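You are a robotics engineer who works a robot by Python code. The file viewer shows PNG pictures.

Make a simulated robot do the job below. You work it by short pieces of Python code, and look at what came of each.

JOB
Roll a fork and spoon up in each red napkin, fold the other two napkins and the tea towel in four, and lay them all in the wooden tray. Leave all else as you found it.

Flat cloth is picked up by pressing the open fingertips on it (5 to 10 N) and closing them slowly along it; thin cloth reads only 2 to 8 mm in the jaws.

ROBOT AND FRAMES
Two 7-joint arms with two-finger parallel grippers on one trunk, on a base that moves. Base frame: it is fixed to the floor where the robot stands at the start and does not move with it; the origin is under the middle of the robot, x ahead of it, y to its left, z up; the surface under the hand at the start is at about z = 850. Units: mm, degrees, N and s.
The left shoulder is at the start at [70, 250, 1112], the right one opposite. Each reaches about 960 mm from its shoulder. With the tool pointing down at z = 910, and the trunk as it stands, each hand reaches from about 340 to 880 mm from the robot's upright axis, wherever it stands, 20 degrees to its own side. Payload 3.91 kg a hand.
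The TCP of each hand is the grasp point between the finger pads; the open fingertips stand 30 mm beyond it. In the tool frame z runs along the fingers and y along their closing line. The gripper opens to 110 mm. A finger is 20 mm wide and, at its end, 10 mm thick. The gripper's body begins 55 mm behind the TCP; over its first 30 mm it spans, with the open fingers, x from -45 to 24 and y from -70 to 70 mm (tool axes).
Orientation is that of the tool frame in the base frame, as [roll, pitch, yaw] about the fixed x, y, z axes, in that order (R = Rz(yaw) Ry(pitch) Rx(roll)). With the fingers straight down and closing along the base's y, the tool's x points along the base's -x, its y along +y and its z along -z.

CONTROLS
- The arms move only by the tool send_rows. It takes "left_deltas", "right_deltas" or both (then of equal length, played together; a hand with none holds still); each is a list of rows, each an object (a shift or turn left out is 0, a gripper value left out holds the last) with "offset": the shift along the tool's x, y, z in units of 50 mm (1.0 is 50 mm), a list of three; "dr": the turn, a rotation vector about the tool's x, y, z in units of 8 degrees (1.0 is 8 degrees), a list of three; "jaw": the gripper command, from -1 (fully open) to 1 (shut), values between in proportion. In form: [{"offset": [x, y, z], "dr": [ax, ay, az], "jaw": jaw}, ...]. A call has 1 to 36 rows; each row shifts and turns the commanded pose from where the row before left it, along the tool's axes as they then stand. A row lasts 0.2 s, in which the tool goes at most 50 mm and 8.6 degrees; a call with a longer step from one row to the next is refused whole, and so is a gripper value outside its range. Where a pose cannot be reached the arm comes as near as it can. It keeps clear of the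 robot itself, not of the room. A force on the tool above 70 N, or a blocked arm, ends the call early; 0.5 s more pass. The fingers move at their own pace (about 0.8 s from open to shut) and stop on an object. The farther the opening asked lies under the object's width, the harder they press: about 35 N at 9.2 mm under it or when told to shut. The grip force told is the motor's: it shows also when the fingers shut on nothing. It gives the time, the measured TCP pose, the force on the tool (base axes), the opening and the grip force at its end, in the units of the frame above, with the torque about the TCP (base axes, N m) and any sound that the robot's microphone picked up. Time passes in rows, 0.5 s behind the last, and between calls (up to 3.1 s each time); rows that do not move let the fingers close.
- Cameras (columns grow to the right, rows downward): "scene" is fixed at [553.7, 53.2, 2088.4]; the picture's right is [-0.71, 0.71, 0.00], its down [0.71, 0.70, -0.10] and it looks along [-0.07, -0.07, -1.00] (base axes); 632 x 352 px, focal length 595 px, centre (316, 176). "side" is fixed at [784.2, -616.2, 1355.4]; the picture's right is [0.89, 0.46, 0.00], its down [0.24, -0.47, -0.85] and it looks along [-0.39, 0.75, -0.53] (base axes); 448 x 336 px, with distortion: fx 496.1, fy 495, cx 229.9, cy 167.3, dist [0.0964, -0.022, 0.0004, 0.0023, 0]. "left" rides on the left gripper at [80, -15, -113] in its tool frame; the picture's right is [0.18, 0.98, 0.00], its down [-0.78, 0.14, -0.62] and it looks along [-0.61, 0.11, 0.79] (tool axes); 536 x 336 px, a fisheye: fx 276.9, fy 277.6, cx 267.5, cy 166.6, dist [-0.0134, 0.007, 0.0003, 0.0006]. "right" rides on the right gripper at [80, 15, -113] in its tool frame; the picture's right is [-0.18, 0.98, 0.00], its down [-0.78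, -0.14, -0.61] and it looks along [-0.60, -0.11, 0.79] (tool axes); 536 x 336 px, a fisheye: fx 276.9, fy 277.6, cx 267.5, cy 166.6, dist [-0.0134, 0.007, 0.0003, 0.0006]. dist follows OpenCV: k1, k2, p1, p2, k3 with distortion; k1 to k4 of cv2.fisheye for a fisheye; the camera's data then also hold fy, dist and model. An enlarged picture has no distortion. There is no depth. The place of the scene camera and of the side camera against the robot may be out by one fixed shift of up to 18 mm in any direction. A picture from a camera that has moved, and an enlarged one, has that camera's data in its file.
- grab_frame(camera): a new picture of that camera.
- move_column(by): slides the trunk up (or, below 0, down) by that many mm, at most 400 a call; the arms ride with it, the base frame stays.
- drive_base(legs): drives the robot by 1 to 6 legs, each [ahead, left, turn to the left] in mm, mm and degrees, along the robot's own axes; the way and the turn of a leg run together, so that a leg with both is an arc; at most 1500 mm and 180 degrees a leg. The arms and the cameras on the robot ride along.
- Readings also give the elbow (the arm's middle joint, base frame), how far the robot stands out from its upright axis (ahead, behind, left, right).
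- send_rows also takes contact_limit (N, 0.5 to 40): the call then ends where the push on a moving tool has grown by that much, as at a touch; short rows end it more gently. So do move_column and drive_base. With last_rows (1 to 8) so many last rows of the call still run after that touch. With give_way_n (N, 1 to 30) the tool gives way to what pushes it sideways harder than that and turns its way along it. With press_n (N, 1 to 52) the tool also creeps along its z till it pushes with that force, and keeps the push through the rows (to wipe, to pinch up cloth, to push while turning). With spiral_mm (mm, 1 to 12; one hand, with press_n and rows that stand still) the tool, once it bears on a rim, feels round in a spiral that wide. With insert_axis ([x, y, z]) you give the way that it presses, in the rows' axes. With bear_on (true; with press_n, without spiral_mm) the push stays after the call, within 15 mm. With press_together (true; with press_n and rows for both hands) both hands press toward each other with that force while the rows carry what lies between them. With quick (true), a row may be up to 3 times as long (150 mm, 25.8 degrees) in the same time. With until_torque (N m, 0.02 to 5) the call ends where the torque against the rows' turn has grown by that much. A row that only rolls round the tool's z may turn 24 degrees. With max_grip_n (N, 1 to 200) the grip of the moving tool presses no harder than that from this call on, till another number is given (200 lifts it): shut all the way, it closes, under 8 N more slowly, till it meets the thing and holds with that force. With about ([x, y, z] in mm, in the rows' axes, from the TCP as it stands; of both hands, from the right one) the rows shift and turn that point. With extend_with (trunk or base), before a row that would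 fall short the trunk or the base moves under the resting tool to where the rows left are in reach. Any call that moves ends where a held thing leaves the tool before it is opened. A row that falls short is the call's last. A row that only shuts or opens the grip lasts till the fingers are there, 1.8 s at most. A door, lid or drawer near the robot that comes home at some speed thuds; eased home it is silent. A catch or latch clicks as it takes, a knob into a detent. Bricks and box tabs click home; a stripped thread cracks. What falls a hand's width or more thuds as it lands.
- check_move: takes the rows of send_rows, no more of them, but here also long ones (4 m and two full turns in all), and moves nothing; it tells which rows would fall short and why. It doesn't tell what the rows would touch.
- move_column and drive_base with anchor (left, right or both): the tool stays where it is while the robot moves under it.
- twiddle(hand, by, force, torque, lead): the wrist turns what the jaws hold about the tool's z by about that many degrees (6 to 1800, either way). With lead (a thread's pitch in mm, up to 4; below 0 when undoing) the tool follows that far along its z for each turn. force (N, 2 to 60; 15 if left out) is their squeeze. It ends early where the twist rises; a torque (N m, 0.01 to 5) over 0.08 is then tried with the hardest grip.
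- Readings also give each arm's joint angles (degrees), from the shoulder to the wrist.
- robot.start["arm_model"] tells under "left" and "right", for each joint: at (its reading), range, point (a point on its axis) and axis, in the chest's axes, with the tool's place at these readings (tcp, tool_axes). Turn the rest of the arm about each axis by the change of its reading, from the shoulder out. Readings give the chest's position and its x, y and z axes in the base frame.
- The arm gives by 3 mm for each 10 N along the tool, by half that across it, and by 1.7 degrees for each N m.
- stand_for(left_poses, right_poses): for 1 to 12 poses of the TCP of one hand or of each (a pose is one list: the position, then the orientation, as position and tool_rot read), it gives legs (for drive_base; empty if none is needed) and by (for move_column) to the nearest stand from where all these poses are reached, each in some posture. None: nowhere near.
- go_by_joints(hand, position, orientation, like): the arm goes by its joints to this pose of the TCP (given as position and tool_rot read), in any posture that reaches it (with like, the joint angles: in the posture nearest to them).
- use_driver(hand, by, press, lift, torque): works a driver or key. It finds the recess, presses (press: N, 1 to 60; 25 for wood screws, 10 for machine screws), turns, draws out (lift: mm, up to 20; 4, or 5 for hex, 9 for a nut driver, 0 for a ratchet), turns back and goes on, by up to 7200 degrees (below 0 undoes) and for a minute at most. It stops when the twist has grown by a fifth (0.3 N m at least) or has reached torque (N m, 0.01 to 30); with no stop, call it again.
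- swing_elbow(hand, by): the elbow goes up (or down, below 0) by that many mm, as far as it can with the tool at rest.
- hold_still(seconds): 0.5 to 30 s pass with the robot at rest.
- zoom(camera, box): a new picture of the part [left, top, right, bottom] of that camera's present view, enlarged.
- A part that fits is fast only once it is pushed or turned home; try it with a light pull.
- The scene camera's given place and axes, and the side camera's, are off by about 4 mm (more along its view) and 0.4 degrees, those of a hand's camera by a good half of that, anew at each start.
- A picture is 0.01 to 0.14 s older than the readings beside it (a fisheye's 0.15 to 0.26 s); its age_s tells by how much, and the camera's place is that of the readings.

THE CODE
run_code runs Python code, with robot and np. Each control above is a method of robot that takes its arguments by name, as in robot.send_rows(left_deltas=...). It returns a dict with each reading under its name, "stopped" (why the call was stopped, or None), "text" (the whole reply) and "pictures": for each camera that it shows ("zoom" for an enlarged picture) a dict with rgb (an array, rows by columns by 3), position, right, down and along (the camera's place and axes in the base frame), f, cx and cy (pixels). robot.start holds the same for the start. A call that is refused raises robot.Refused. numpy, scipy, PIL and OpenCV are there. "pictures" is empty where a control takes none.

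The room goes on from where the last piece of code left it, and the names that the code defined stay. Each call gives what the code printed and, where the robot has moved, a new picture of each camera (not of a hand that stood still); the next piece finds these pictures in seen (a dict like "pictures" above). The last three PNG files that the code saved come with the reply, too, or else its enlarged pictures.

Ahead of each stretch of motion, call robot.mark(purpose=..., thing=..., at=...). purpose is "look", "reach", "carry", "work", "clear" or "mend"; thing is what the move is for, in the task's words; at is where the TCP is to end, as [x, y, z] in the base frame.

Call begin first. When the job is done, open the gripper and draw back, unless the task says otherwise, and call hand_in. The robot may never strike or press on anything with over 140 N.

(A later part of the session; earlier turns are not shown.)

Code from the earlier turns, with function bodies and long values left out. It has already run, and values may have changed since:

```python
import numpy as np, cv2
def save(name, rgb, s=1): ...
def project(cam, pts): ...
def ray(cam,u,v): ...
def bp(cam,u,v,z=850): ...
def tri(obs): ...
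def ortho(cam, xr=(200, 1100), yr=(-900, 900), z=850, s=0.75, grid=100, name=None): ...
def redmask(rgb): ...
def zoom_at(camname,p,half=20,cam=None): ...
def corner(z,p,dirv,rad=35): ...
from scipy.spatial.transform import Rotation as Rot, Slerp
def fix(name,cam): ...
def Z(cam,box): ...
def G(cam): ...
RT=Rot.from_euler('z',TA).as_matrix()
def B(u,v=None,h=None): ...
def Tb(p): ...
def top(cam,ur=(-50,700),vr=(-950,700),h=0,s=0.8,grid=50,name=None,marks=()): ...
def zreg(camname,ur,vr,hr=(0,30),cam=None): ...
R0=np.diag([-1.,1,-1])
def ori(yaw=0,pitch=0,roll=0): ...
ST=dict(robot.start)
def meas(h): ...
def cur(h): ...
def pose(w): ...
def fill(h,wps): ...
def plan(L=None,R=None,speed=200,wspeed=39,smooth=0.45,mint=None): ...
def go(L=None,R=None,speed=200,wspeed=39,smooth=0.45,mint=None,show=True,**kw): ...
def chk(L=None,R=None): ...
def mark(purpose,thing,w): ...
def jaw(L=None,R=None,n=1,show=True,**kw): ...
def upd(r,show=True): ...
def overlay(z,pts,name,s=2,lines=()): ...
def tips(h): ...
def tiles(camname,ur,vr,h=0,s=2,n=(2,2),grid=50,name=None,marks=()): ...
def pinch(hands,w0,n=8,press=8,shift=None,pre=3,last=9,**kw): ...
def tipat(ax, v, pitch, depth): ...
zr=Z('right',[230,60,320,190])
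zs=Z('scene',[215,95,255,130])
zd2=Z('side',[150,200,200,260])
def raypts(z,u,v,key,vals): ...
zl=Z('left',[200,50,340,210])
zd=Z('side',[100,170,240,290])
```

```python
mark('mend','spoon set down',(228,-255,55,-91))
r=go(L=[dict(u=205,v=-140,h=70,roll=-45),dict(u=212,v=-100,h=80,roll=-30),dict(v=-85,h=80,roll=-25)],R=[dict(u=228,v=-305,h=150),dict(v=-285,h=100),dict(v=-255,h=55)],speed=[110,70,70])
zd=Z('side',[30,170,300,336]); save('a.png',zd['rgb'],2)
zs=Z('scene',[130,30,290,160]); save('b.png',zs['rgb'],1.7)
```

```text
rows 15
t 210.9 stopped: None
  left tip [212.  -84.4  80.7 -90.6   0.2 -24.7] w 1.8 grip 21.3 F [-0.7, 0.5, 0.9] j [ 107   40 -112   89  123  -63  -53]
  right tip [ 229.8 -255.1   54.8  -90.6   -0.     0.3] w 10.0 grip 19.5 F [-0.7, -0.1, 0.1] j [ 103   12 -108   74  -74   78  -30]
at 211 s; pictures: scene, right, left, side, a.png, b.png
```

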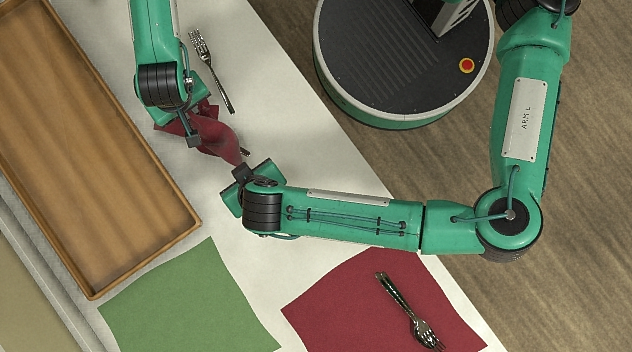

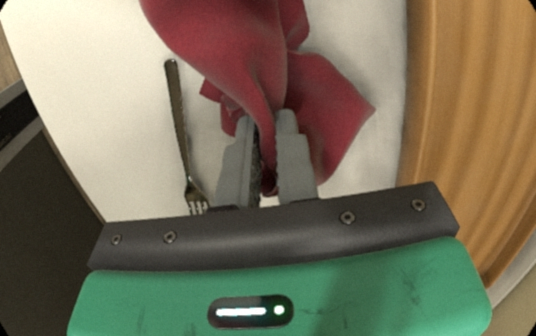

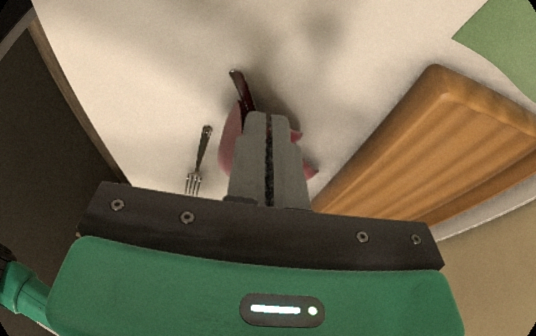

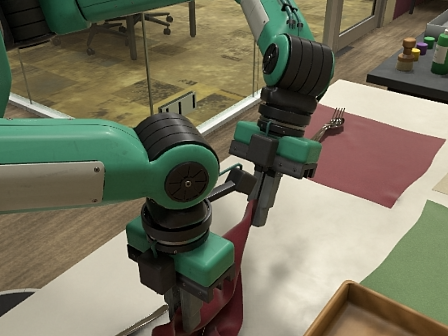

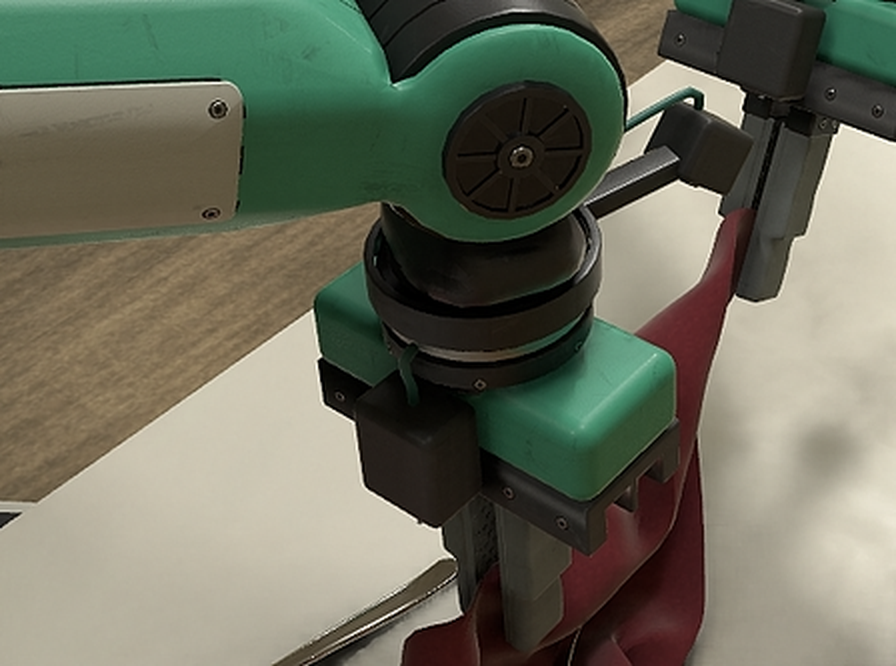

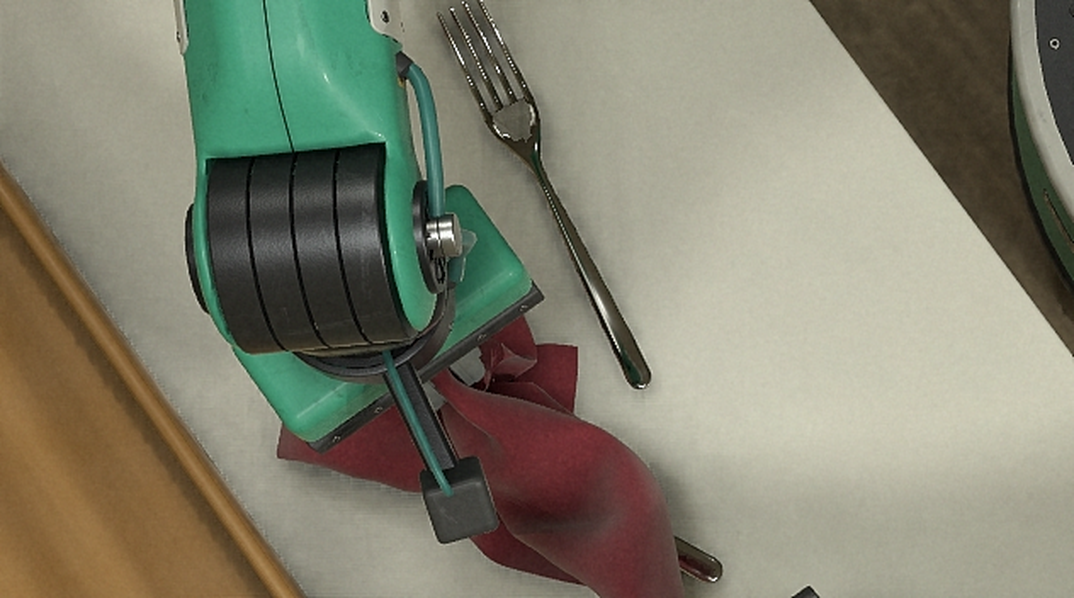

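```python
mark('mend','red napkin lifted off the spoon',(200,-20,230,-91,0,-10))
r=go(R=[dict(w=32),dict(u=215,v=-300,h=130),dict(u=190,v=-330,h=150)],L=[None,dict(v=-80,h=130),dict(u=205,v=-40,h=235,roll=-10)],speed=120,mint=[0.5,0,0])
zd=Z('side',[60,60,330,336]); save('a.png',zd['rgb'],2.4)
zs=Z('scene',[130,30,330,220]); save('b.png',zs['rgb'],1.9)
```

```text
rows 14
t 214.2 stopped: None
  left tip [205.7 -39.3 235.6 -90.8   0.2 -10.3] w 1.8 grip 21.1 F [-0.5, 0.1, -0.2] j [ 123   37 -113   83  124  -85  -50]
  right tip [ 189.4 -329.6  150.2  -90.6    0.1    0.1] w 31.7 grip 0.0 F [-0.4, 0.2, 0.0] j [ 112   24 -106   87  -69   85  -30]
at 216 s; pictures: scene, right, left, side, a.png, b.png
```

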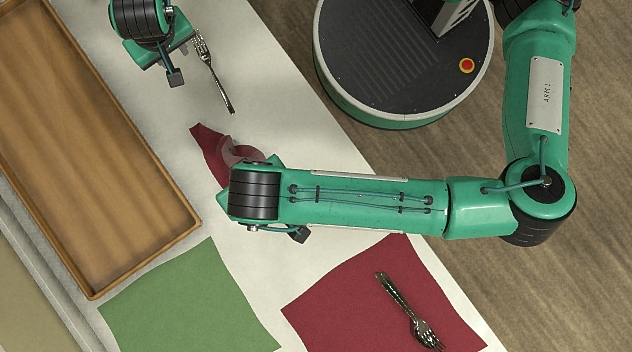

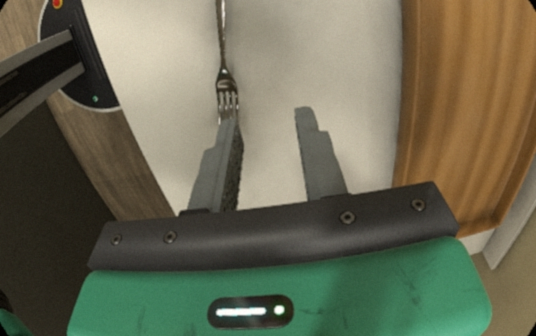

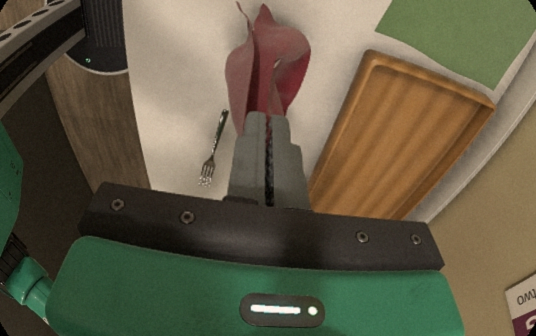

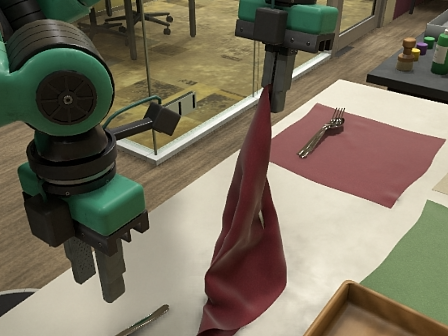

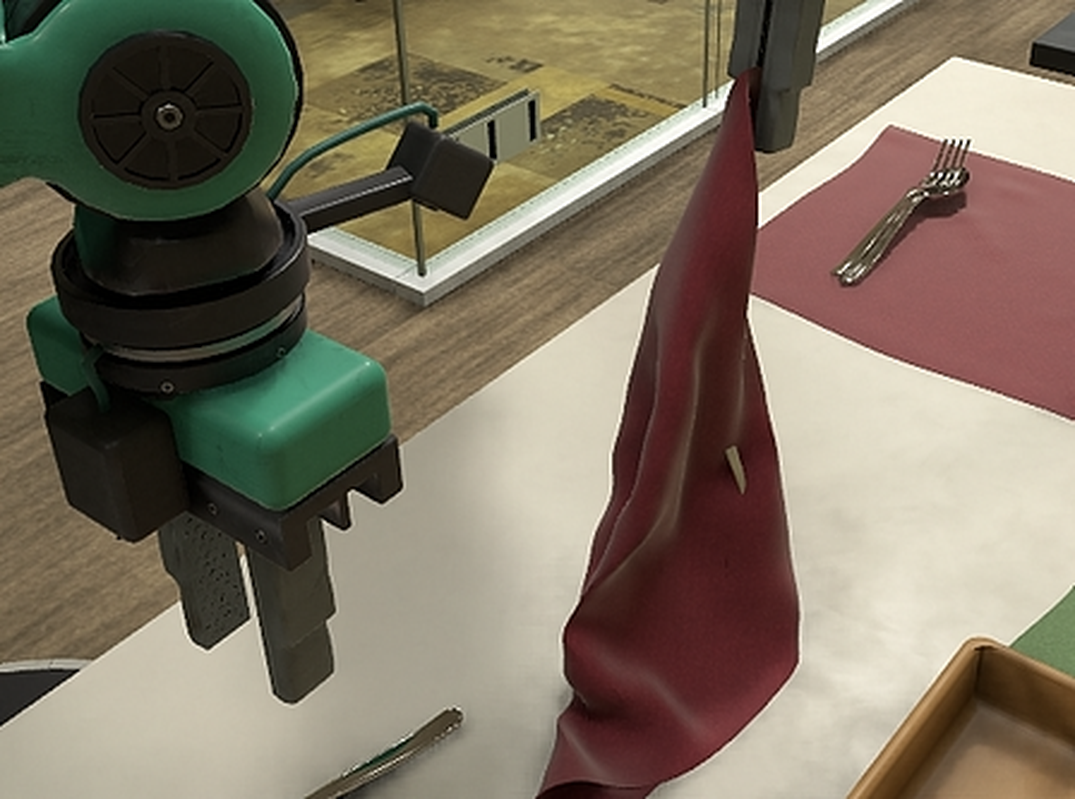

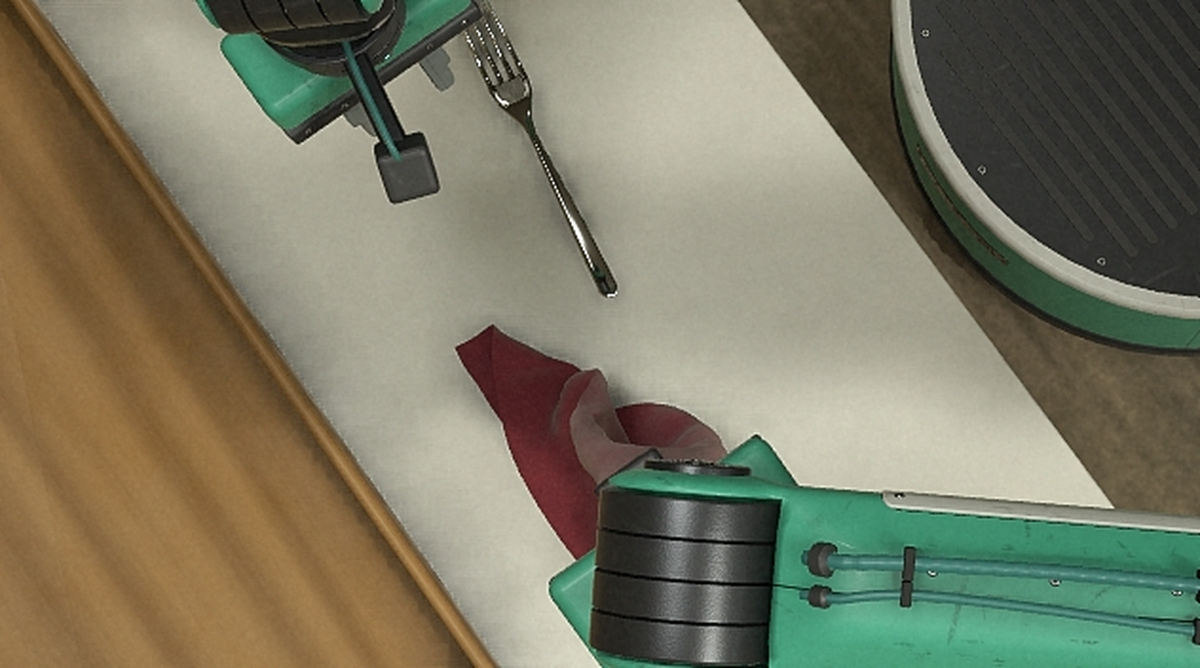

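```python
zd=Z('side',[190,170,310,336]); save('a.png',np.clip((zd['rgb']/255.)**0.7*255,0,255),2.8)
zl=Z('left',[205,0,335,130]); save('b.png',np.clip((zl['rgb']/255.)**0.7*255,0,255),1.9)
```

```text
at 216 s; pictures: a.png, b.png
```

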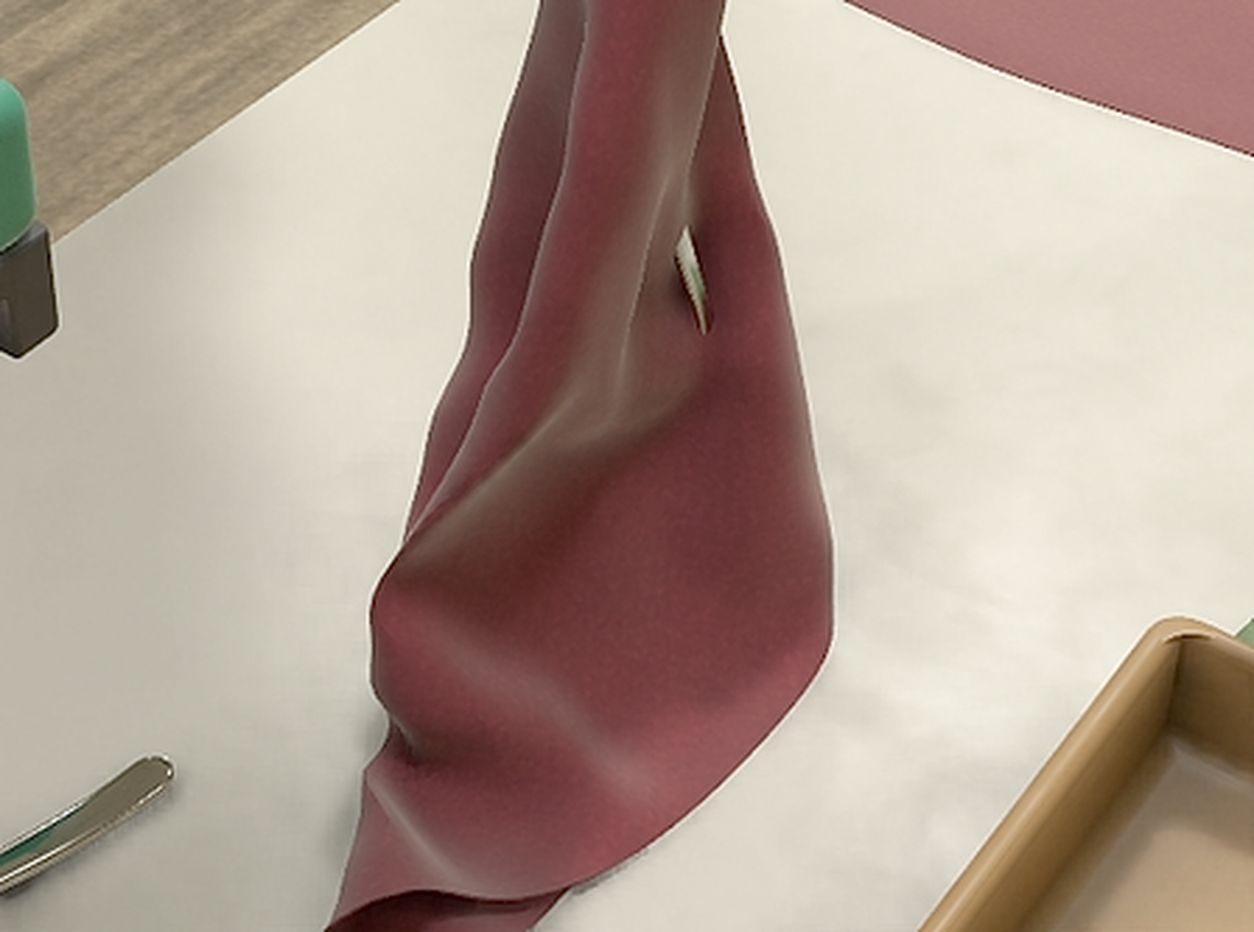

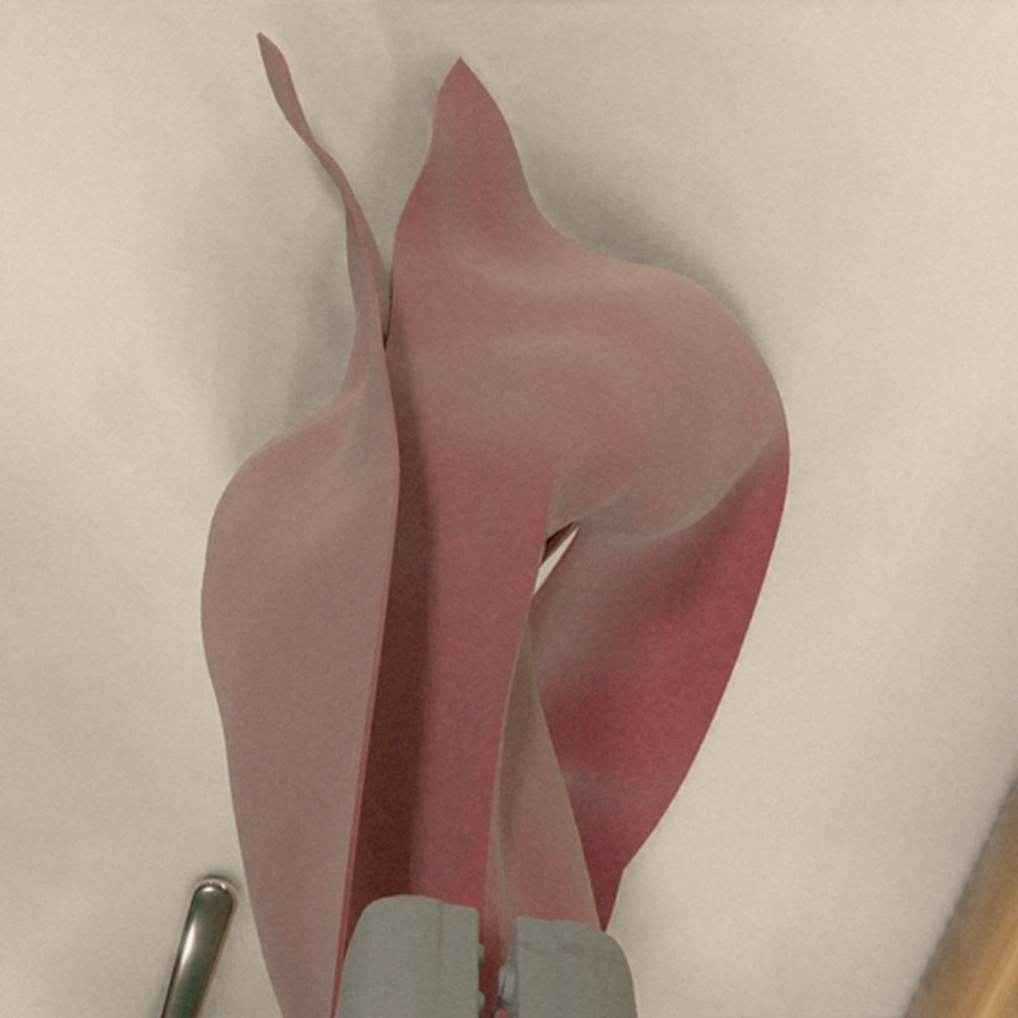

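```python
LL=[dict(u=185,v=-70,h=385,yaw=-45,roll=0),dict(u=175,v=-130,h=385,yaw=80),dict(v=-40,h=270,yaw=85),dict(v=60,h=140),dict(v=150,h=45)]
c=chk(L=LL,R=[dict(v=-420,h=150),None,None,None,None])
```

```text
every row is in reach
at 216 s; pictures: scene, side
```

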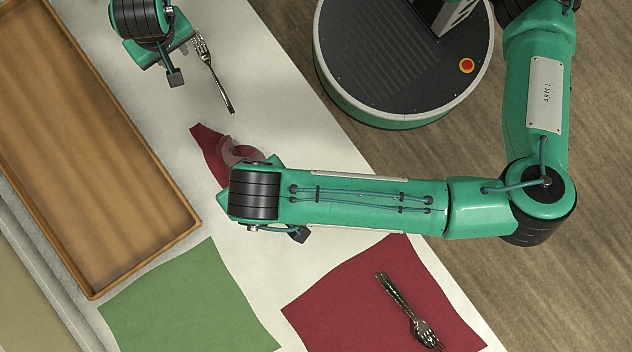

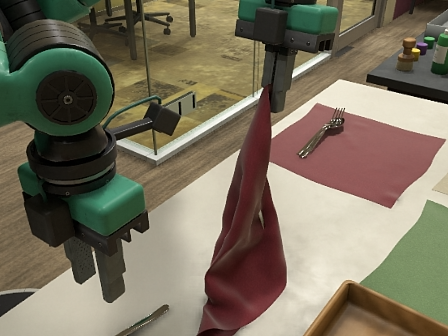

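```python
mark('mend','red napkin laid out',(175,-110,375,80))
r=go(L=[dict(u=190,v=-60,h=365,yaw=-45,roll=0),dict(u=175,v=-110,h=375,yaw=80)],speed=130)
zd=Z('side',[90,40,330,336]); save('a.png',np.clip((zd['rgb']/255.)**0.7*255,0,255),2.8)
zl=Z('left',[185,0,355,140]); save('b.png',np.clip((zl['rgb']/255.)**0.7*255,0,255),1.7)
```

```text
rows 25
t 221.4 stopped: None
  left tip [ 174.4 -110.6  373.8   80.     0.5    0.2] w 1.8 grip 20.9 F [-0.6, 0.0, -0.2] j [ 139   20 -122   72  136  -96  121]
  right tip [ 189.3 -330.4  150.3  -90.6    0.2    0.2] w 31.7 grip 0.0 F [-0.5, 0.1, 0.3] j [ 112   24 -106   87  -69   85  -30]
at 223 s; pictures: scene, left, side, a.png, b.png
```

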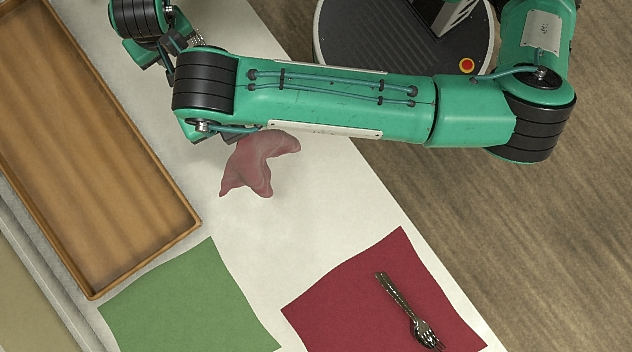

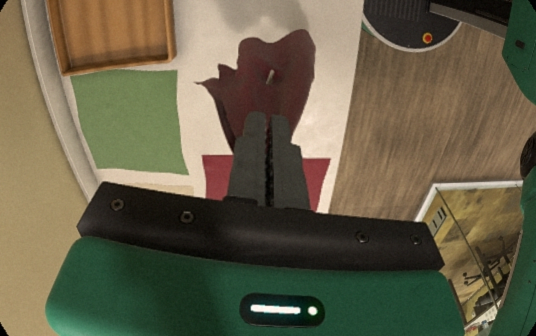

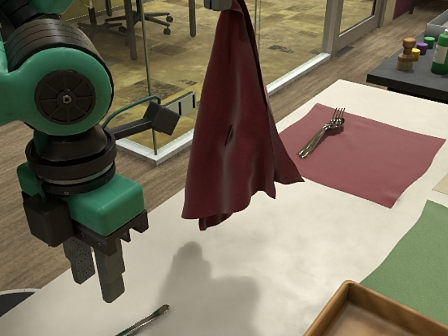

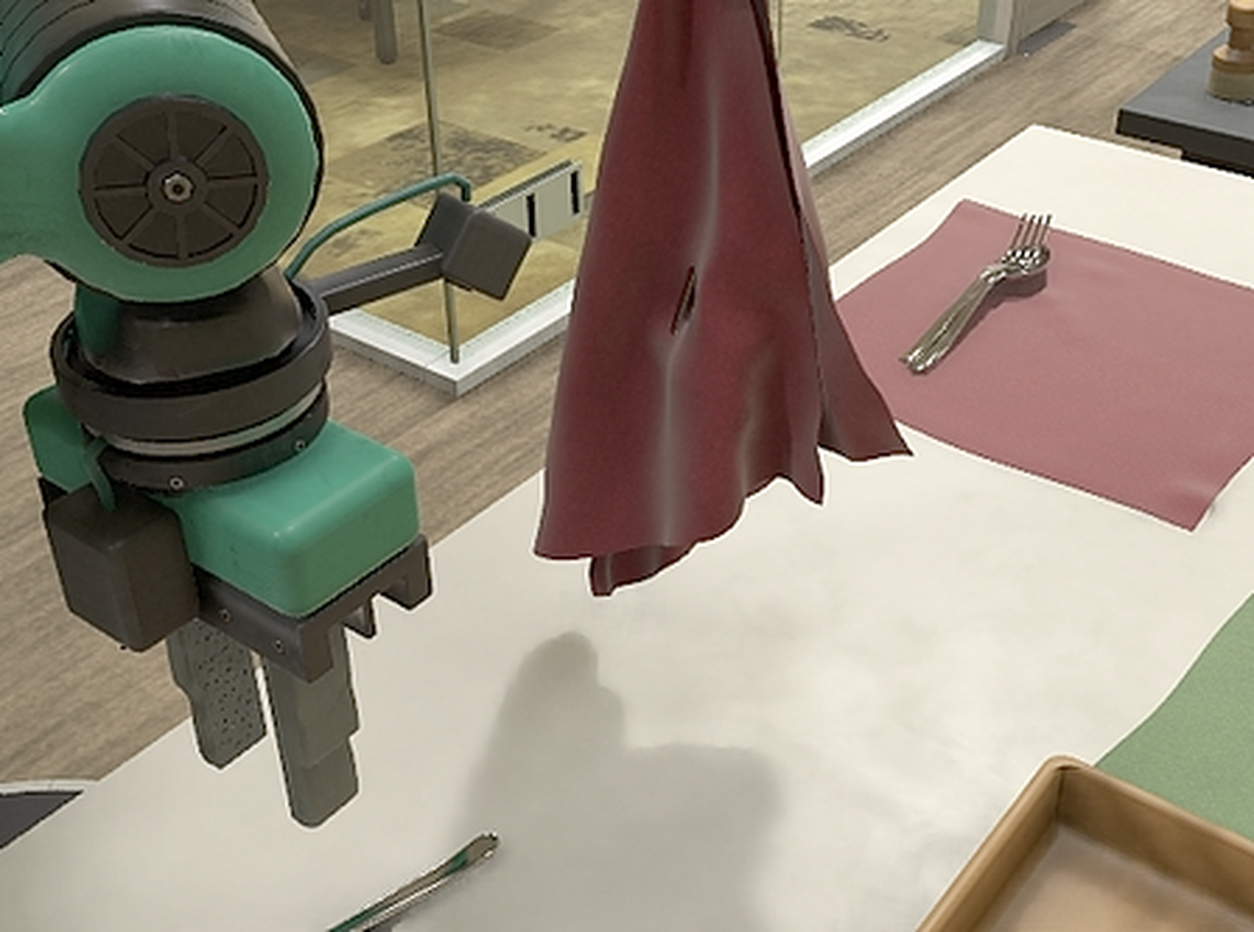

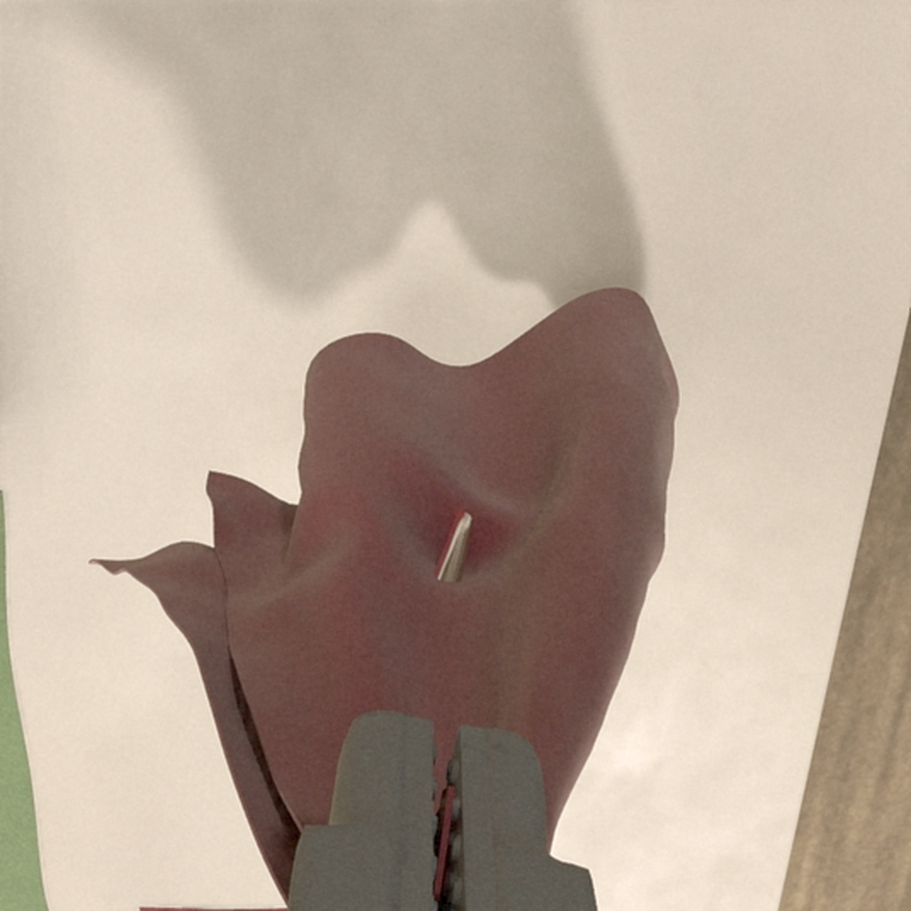

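```python
for n,a,b in [('B',(822,503),(210,472)),('A',(913,452),(90,561))]:
    p,e=tri([(zd,a[0]/2.8,a[1]/2.8),(zl,b[0]/1.7,b[1]/1.7)]); print(n,Tb(p),np.round(e,1))
LL=[dict(v=0,yaw=-25)]; RR=[dict(u=165,v=-200,h=135,roll=65,pitch=0,w=26)]
c=chk(L=LL+[None],R=RR+[dict(v=-90,h=100)])
if 'every row' in c['text']:
    mark('mend','red napkin second corner',(165,-200,135,-91,0,65))
    r=go(L=LL,R=RR,speed=130)
    zd=Z('side',[130,40,370,336]); save('a.png',np.clip((zd['rgb']/255.)**0.7*255,0,255),2.6)
    zr=Z('right',[150,0,390,220]); save('b.png',np.clip((zr['rgb']/255.)**0.7*255,0,255),1.7)
    zl=Z('left',[160,0,375,170]); save('c.png',np.clip((zl['rgb']/255.)**0.7*255,0,255),1.7)
```

```text
B [239.5 -79.7 133.5] [2.8 2.8]
A [271.1 -64.3 163. ] [3.6 3.6]
every row is in reach
rows 16
t 226.4 stopped: None
  left tip [174.6   0.  374.1 -25.    0.5   0.3] w 1.8 grip 21.2 F [-0.5, -0.3, -0.3] j [ 131   34 -106   75  120 -107   15]
  right tip [ 165.5 -200.   135.5  -90.6    0.2   65.1] w 25.7 grip 0.1 F [-0.5, -0.2, 3.0] j [ 81  36 -82  97 -54  40 -48]
at 228 s; pictures: scene, right, left, side, a.png, b.png, c.png
```

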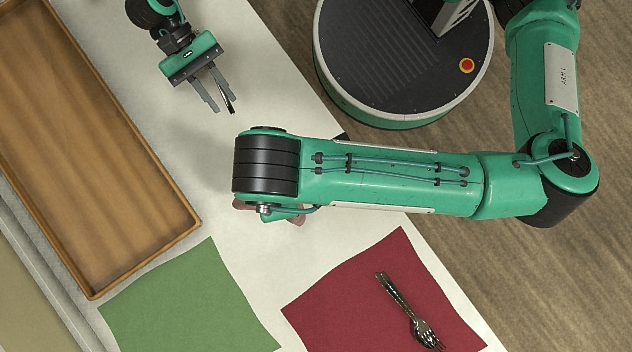

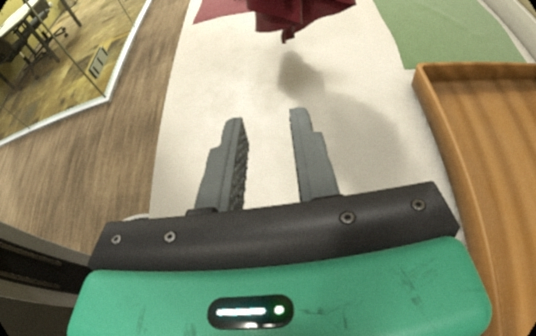

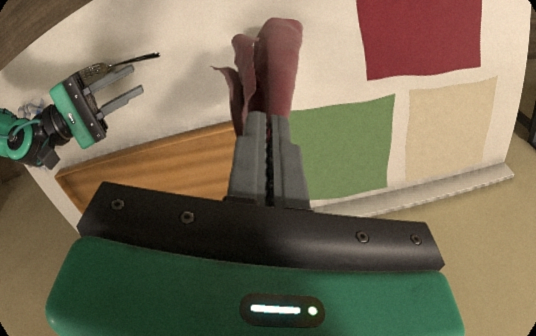

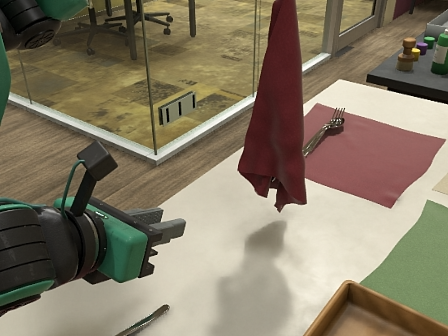

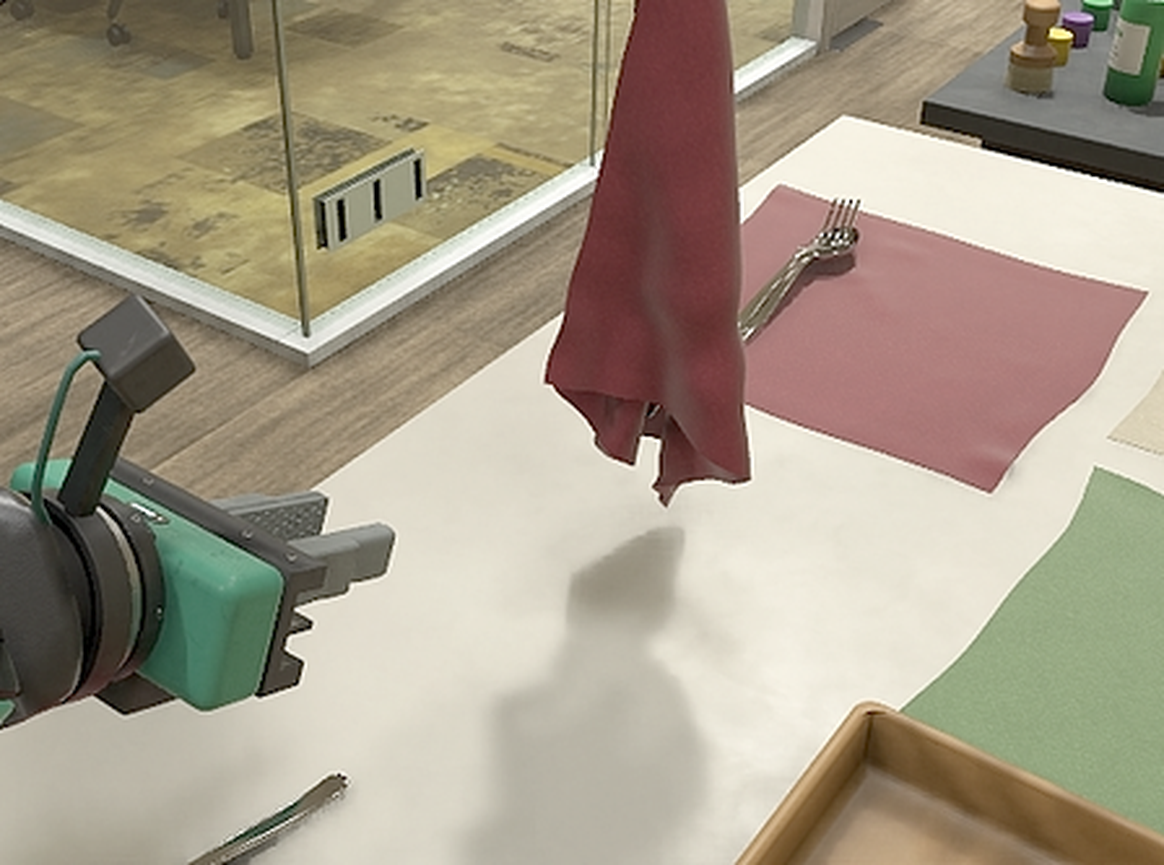

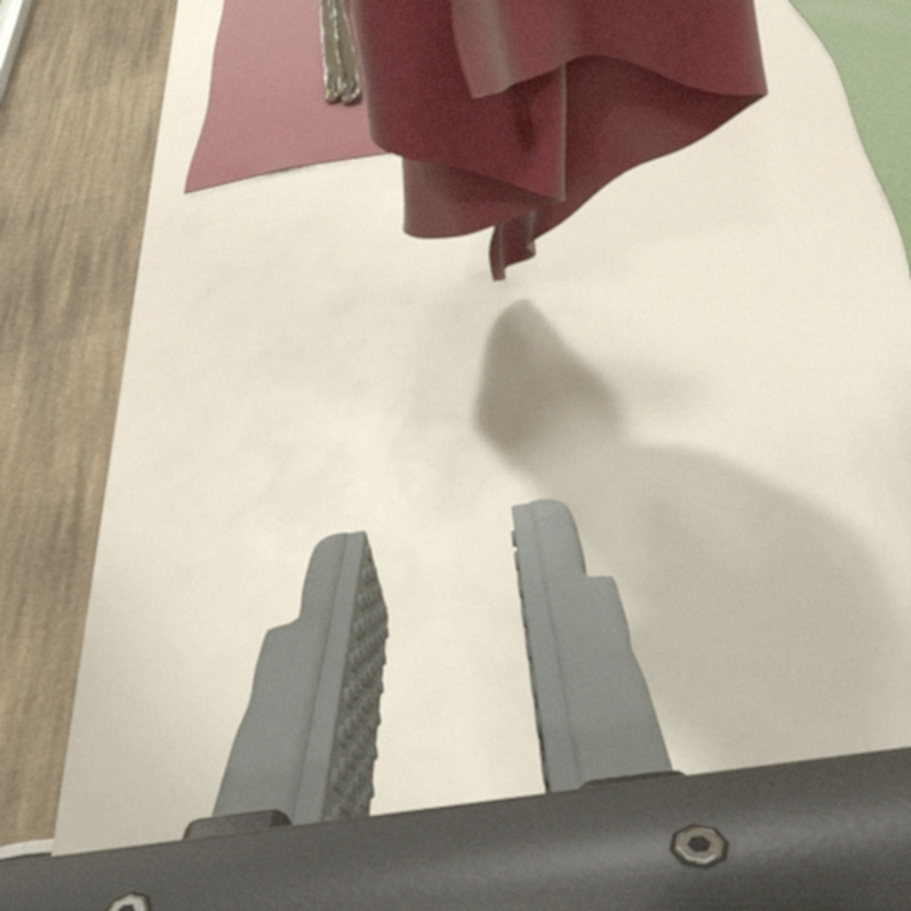

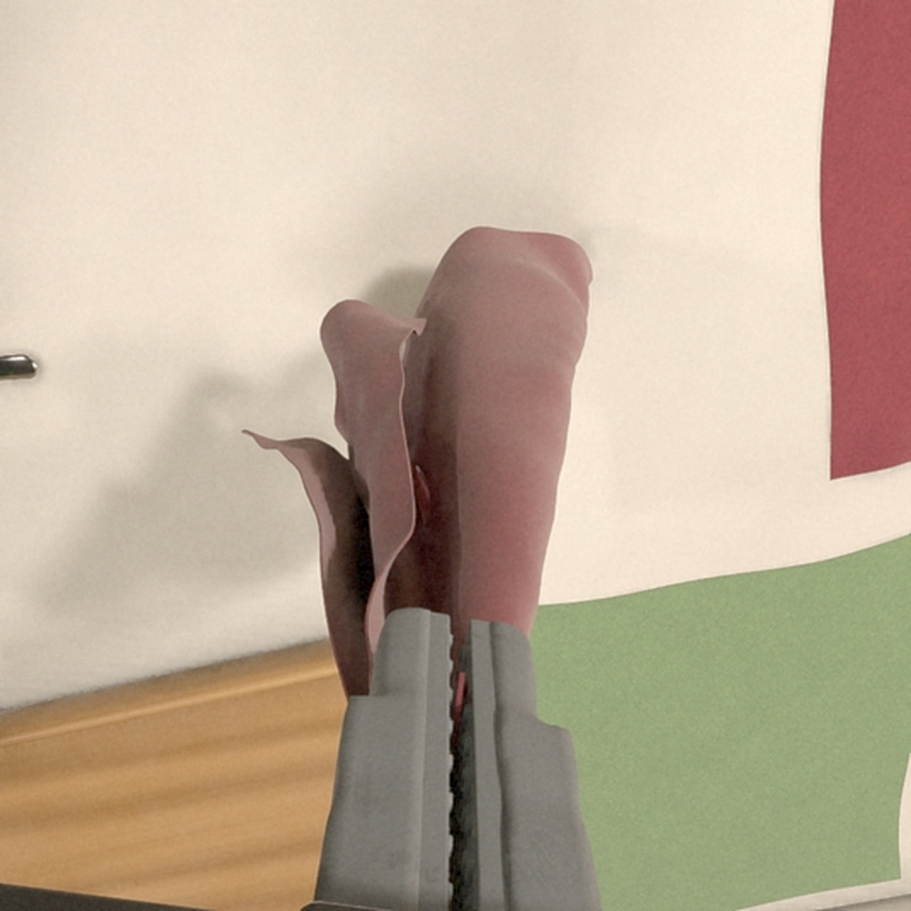

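```python
p,e=tri([(zd,547/2.6,381/2.6),(zl,243/1.7,432/1.7),(zr,475/1.7,97/1.7)]); print('A',Tb(p),np.round(e,1))
p,e=tri([(zd,749/2.6,480/2.6),(zr,766/1.7,95/1.7)]); print('far lobe',Tb(p),np.round(e,1))
p,e=tri([(zd,635/2.6,463/2.6),(zr,565/1.7,198/1.7)]); print('x',Tb(p),np.round(e,1))
zr2=Z('right',[235,0,330,50]); save('a.png',np.clip((zr2['rgb']/255.)**0.8*255,0,255),1.8)
zl2=Z('left',[205,50,265,130]); save('b.png',np.clip((zl2['rgb']/255.)**0.8*255,0,255),1.8)
zd2=Z('side',[225,120,315,220]); save('c.png',np.clip((zd2['rgb']/255.)**0.7*255,0,255),2.4)
```

```text
A [183.  -81.2 154.6] [2.  1.7 2.3]
far lobe [267.7 -41.7 114.3] [0.4 0.4]
x [208.6 -43.2  98.8] [1.4 1.4]
at 228 s; pictures: a.png, b.png, c.png
```

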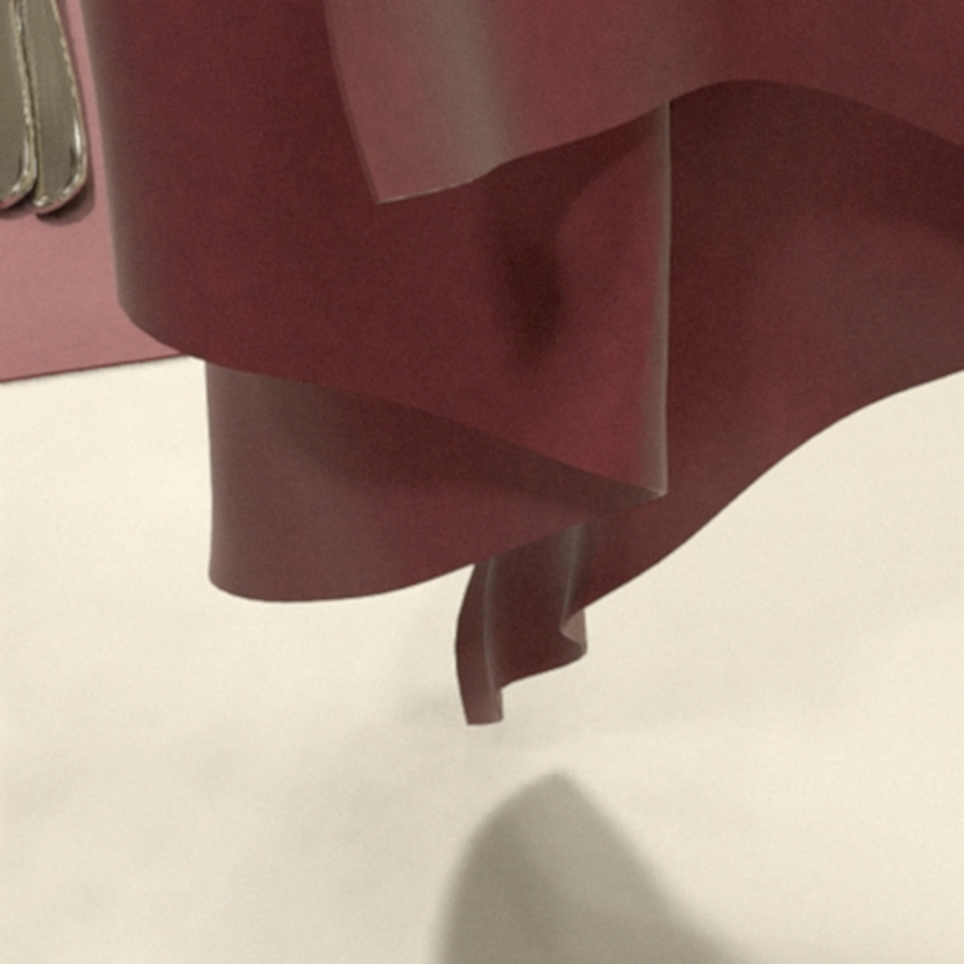

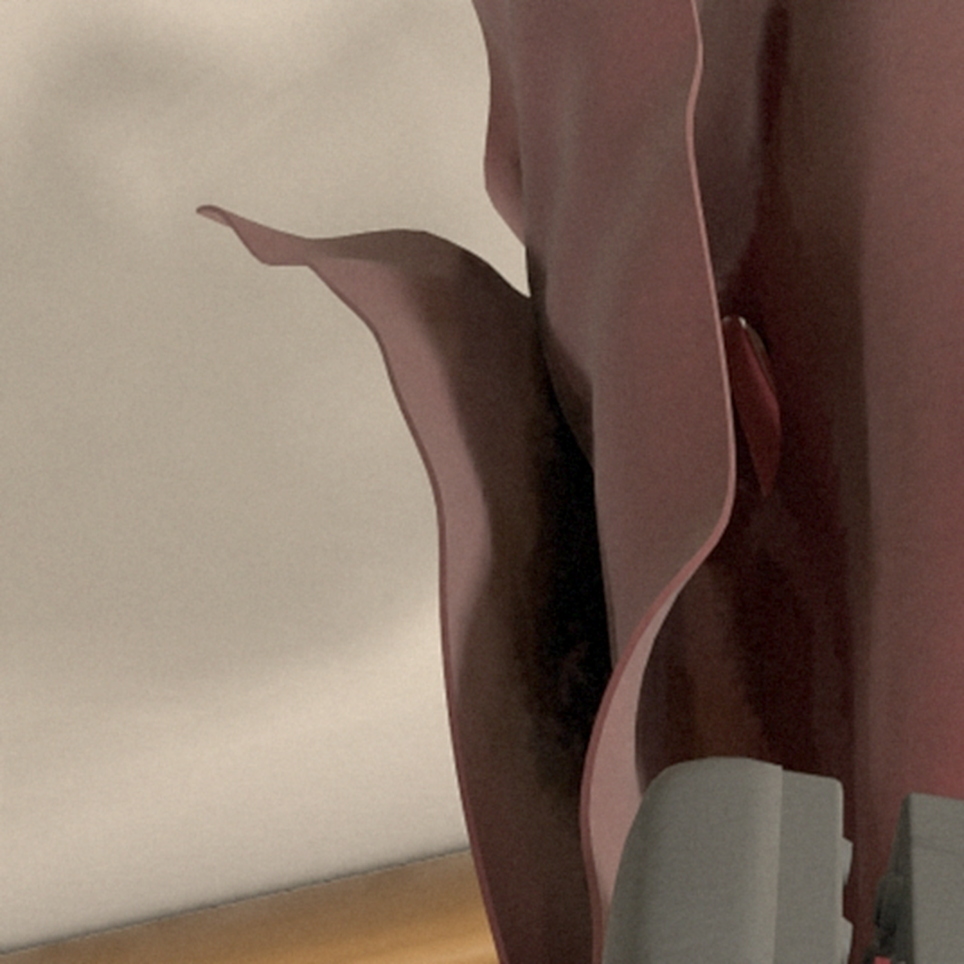

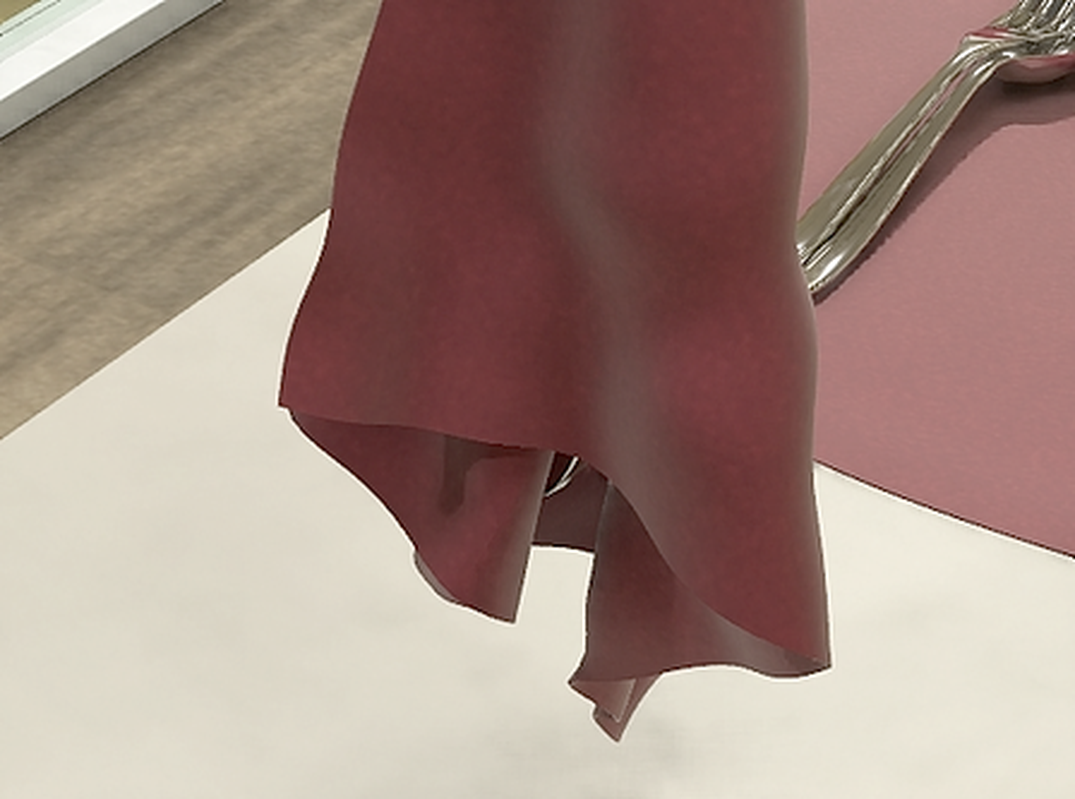

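```python
def ang(zdir,xhint,near=-91):
    z=np.array(zdir,float); z/=np.linalg.norm(z); x=np.array(xhint,float); x-=z*(x@z); x/=np.linalg.norm(x)
    M=np.stack([x,np.cross(z,x),z],1); pi,ro,ya=Rot.from_matrix(M@R0).as_euler('YXZ',degrees=True)
    ya+=360*round((near-ya)/360); return dict(yaw=ya,pitch=pi,roll=ro)
zdir=np.array([0.45*0.85,0.89*0.85,-0.53]); A1=ang(zdir,(0,0,1)); print(A1)
tp=np.array([194,-60,158.]); pre=tp-55*zdir
mark('mend','red napkin second corner',(*tp,A1['yaw'],A1['pitch'],A1['roll']))
r=go(R=[dict(u=pre[0],v=pre[1],h=pre[2],w=26,**A1),dict(u=tp[0],v=tp[1],h=tp[2])],speed=[130,70])
zr=Z('right',[190,30,350,200]); save('a.png',np.clip((zr['rgb']/255.)**0.8*255,0,255),1.5)
zl=Z('left',[170,40,290,150]); save('b.png',np.clip((zl['rgb']/255.)**0.8*255,0,255),1.5)
zd=Z('side',[195,120,315,220]); save('c.png',np.clip((zd['rgb']/255.)**0.7*255,0,255),2)
```

```text
{'yaw': np.float64(-133.64413144415107), 'pitch': np.float64(-35.81791280707897), 'roll': np.float64(49.17323744248421)}
rows 14
t 231.2 stopped: None
  left tip [174.7   1.2 374.5 -25.    0.4   0.3] w 1.8 grip 21.1 F [-0.5, 0.0, -0.2] j [ 131   34 -106   75  120 -107   15]
  right tip [ 194.7  -59.2  157.6 -133.8  -36.    48.9] w 25.7 grip 0.0 F [0.2, -0.2, 2.1] j [ 108   13 -110   96 -112   20   45]
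at 232 s; pictures: scene, right, side, a.png, b.png, c.png
```

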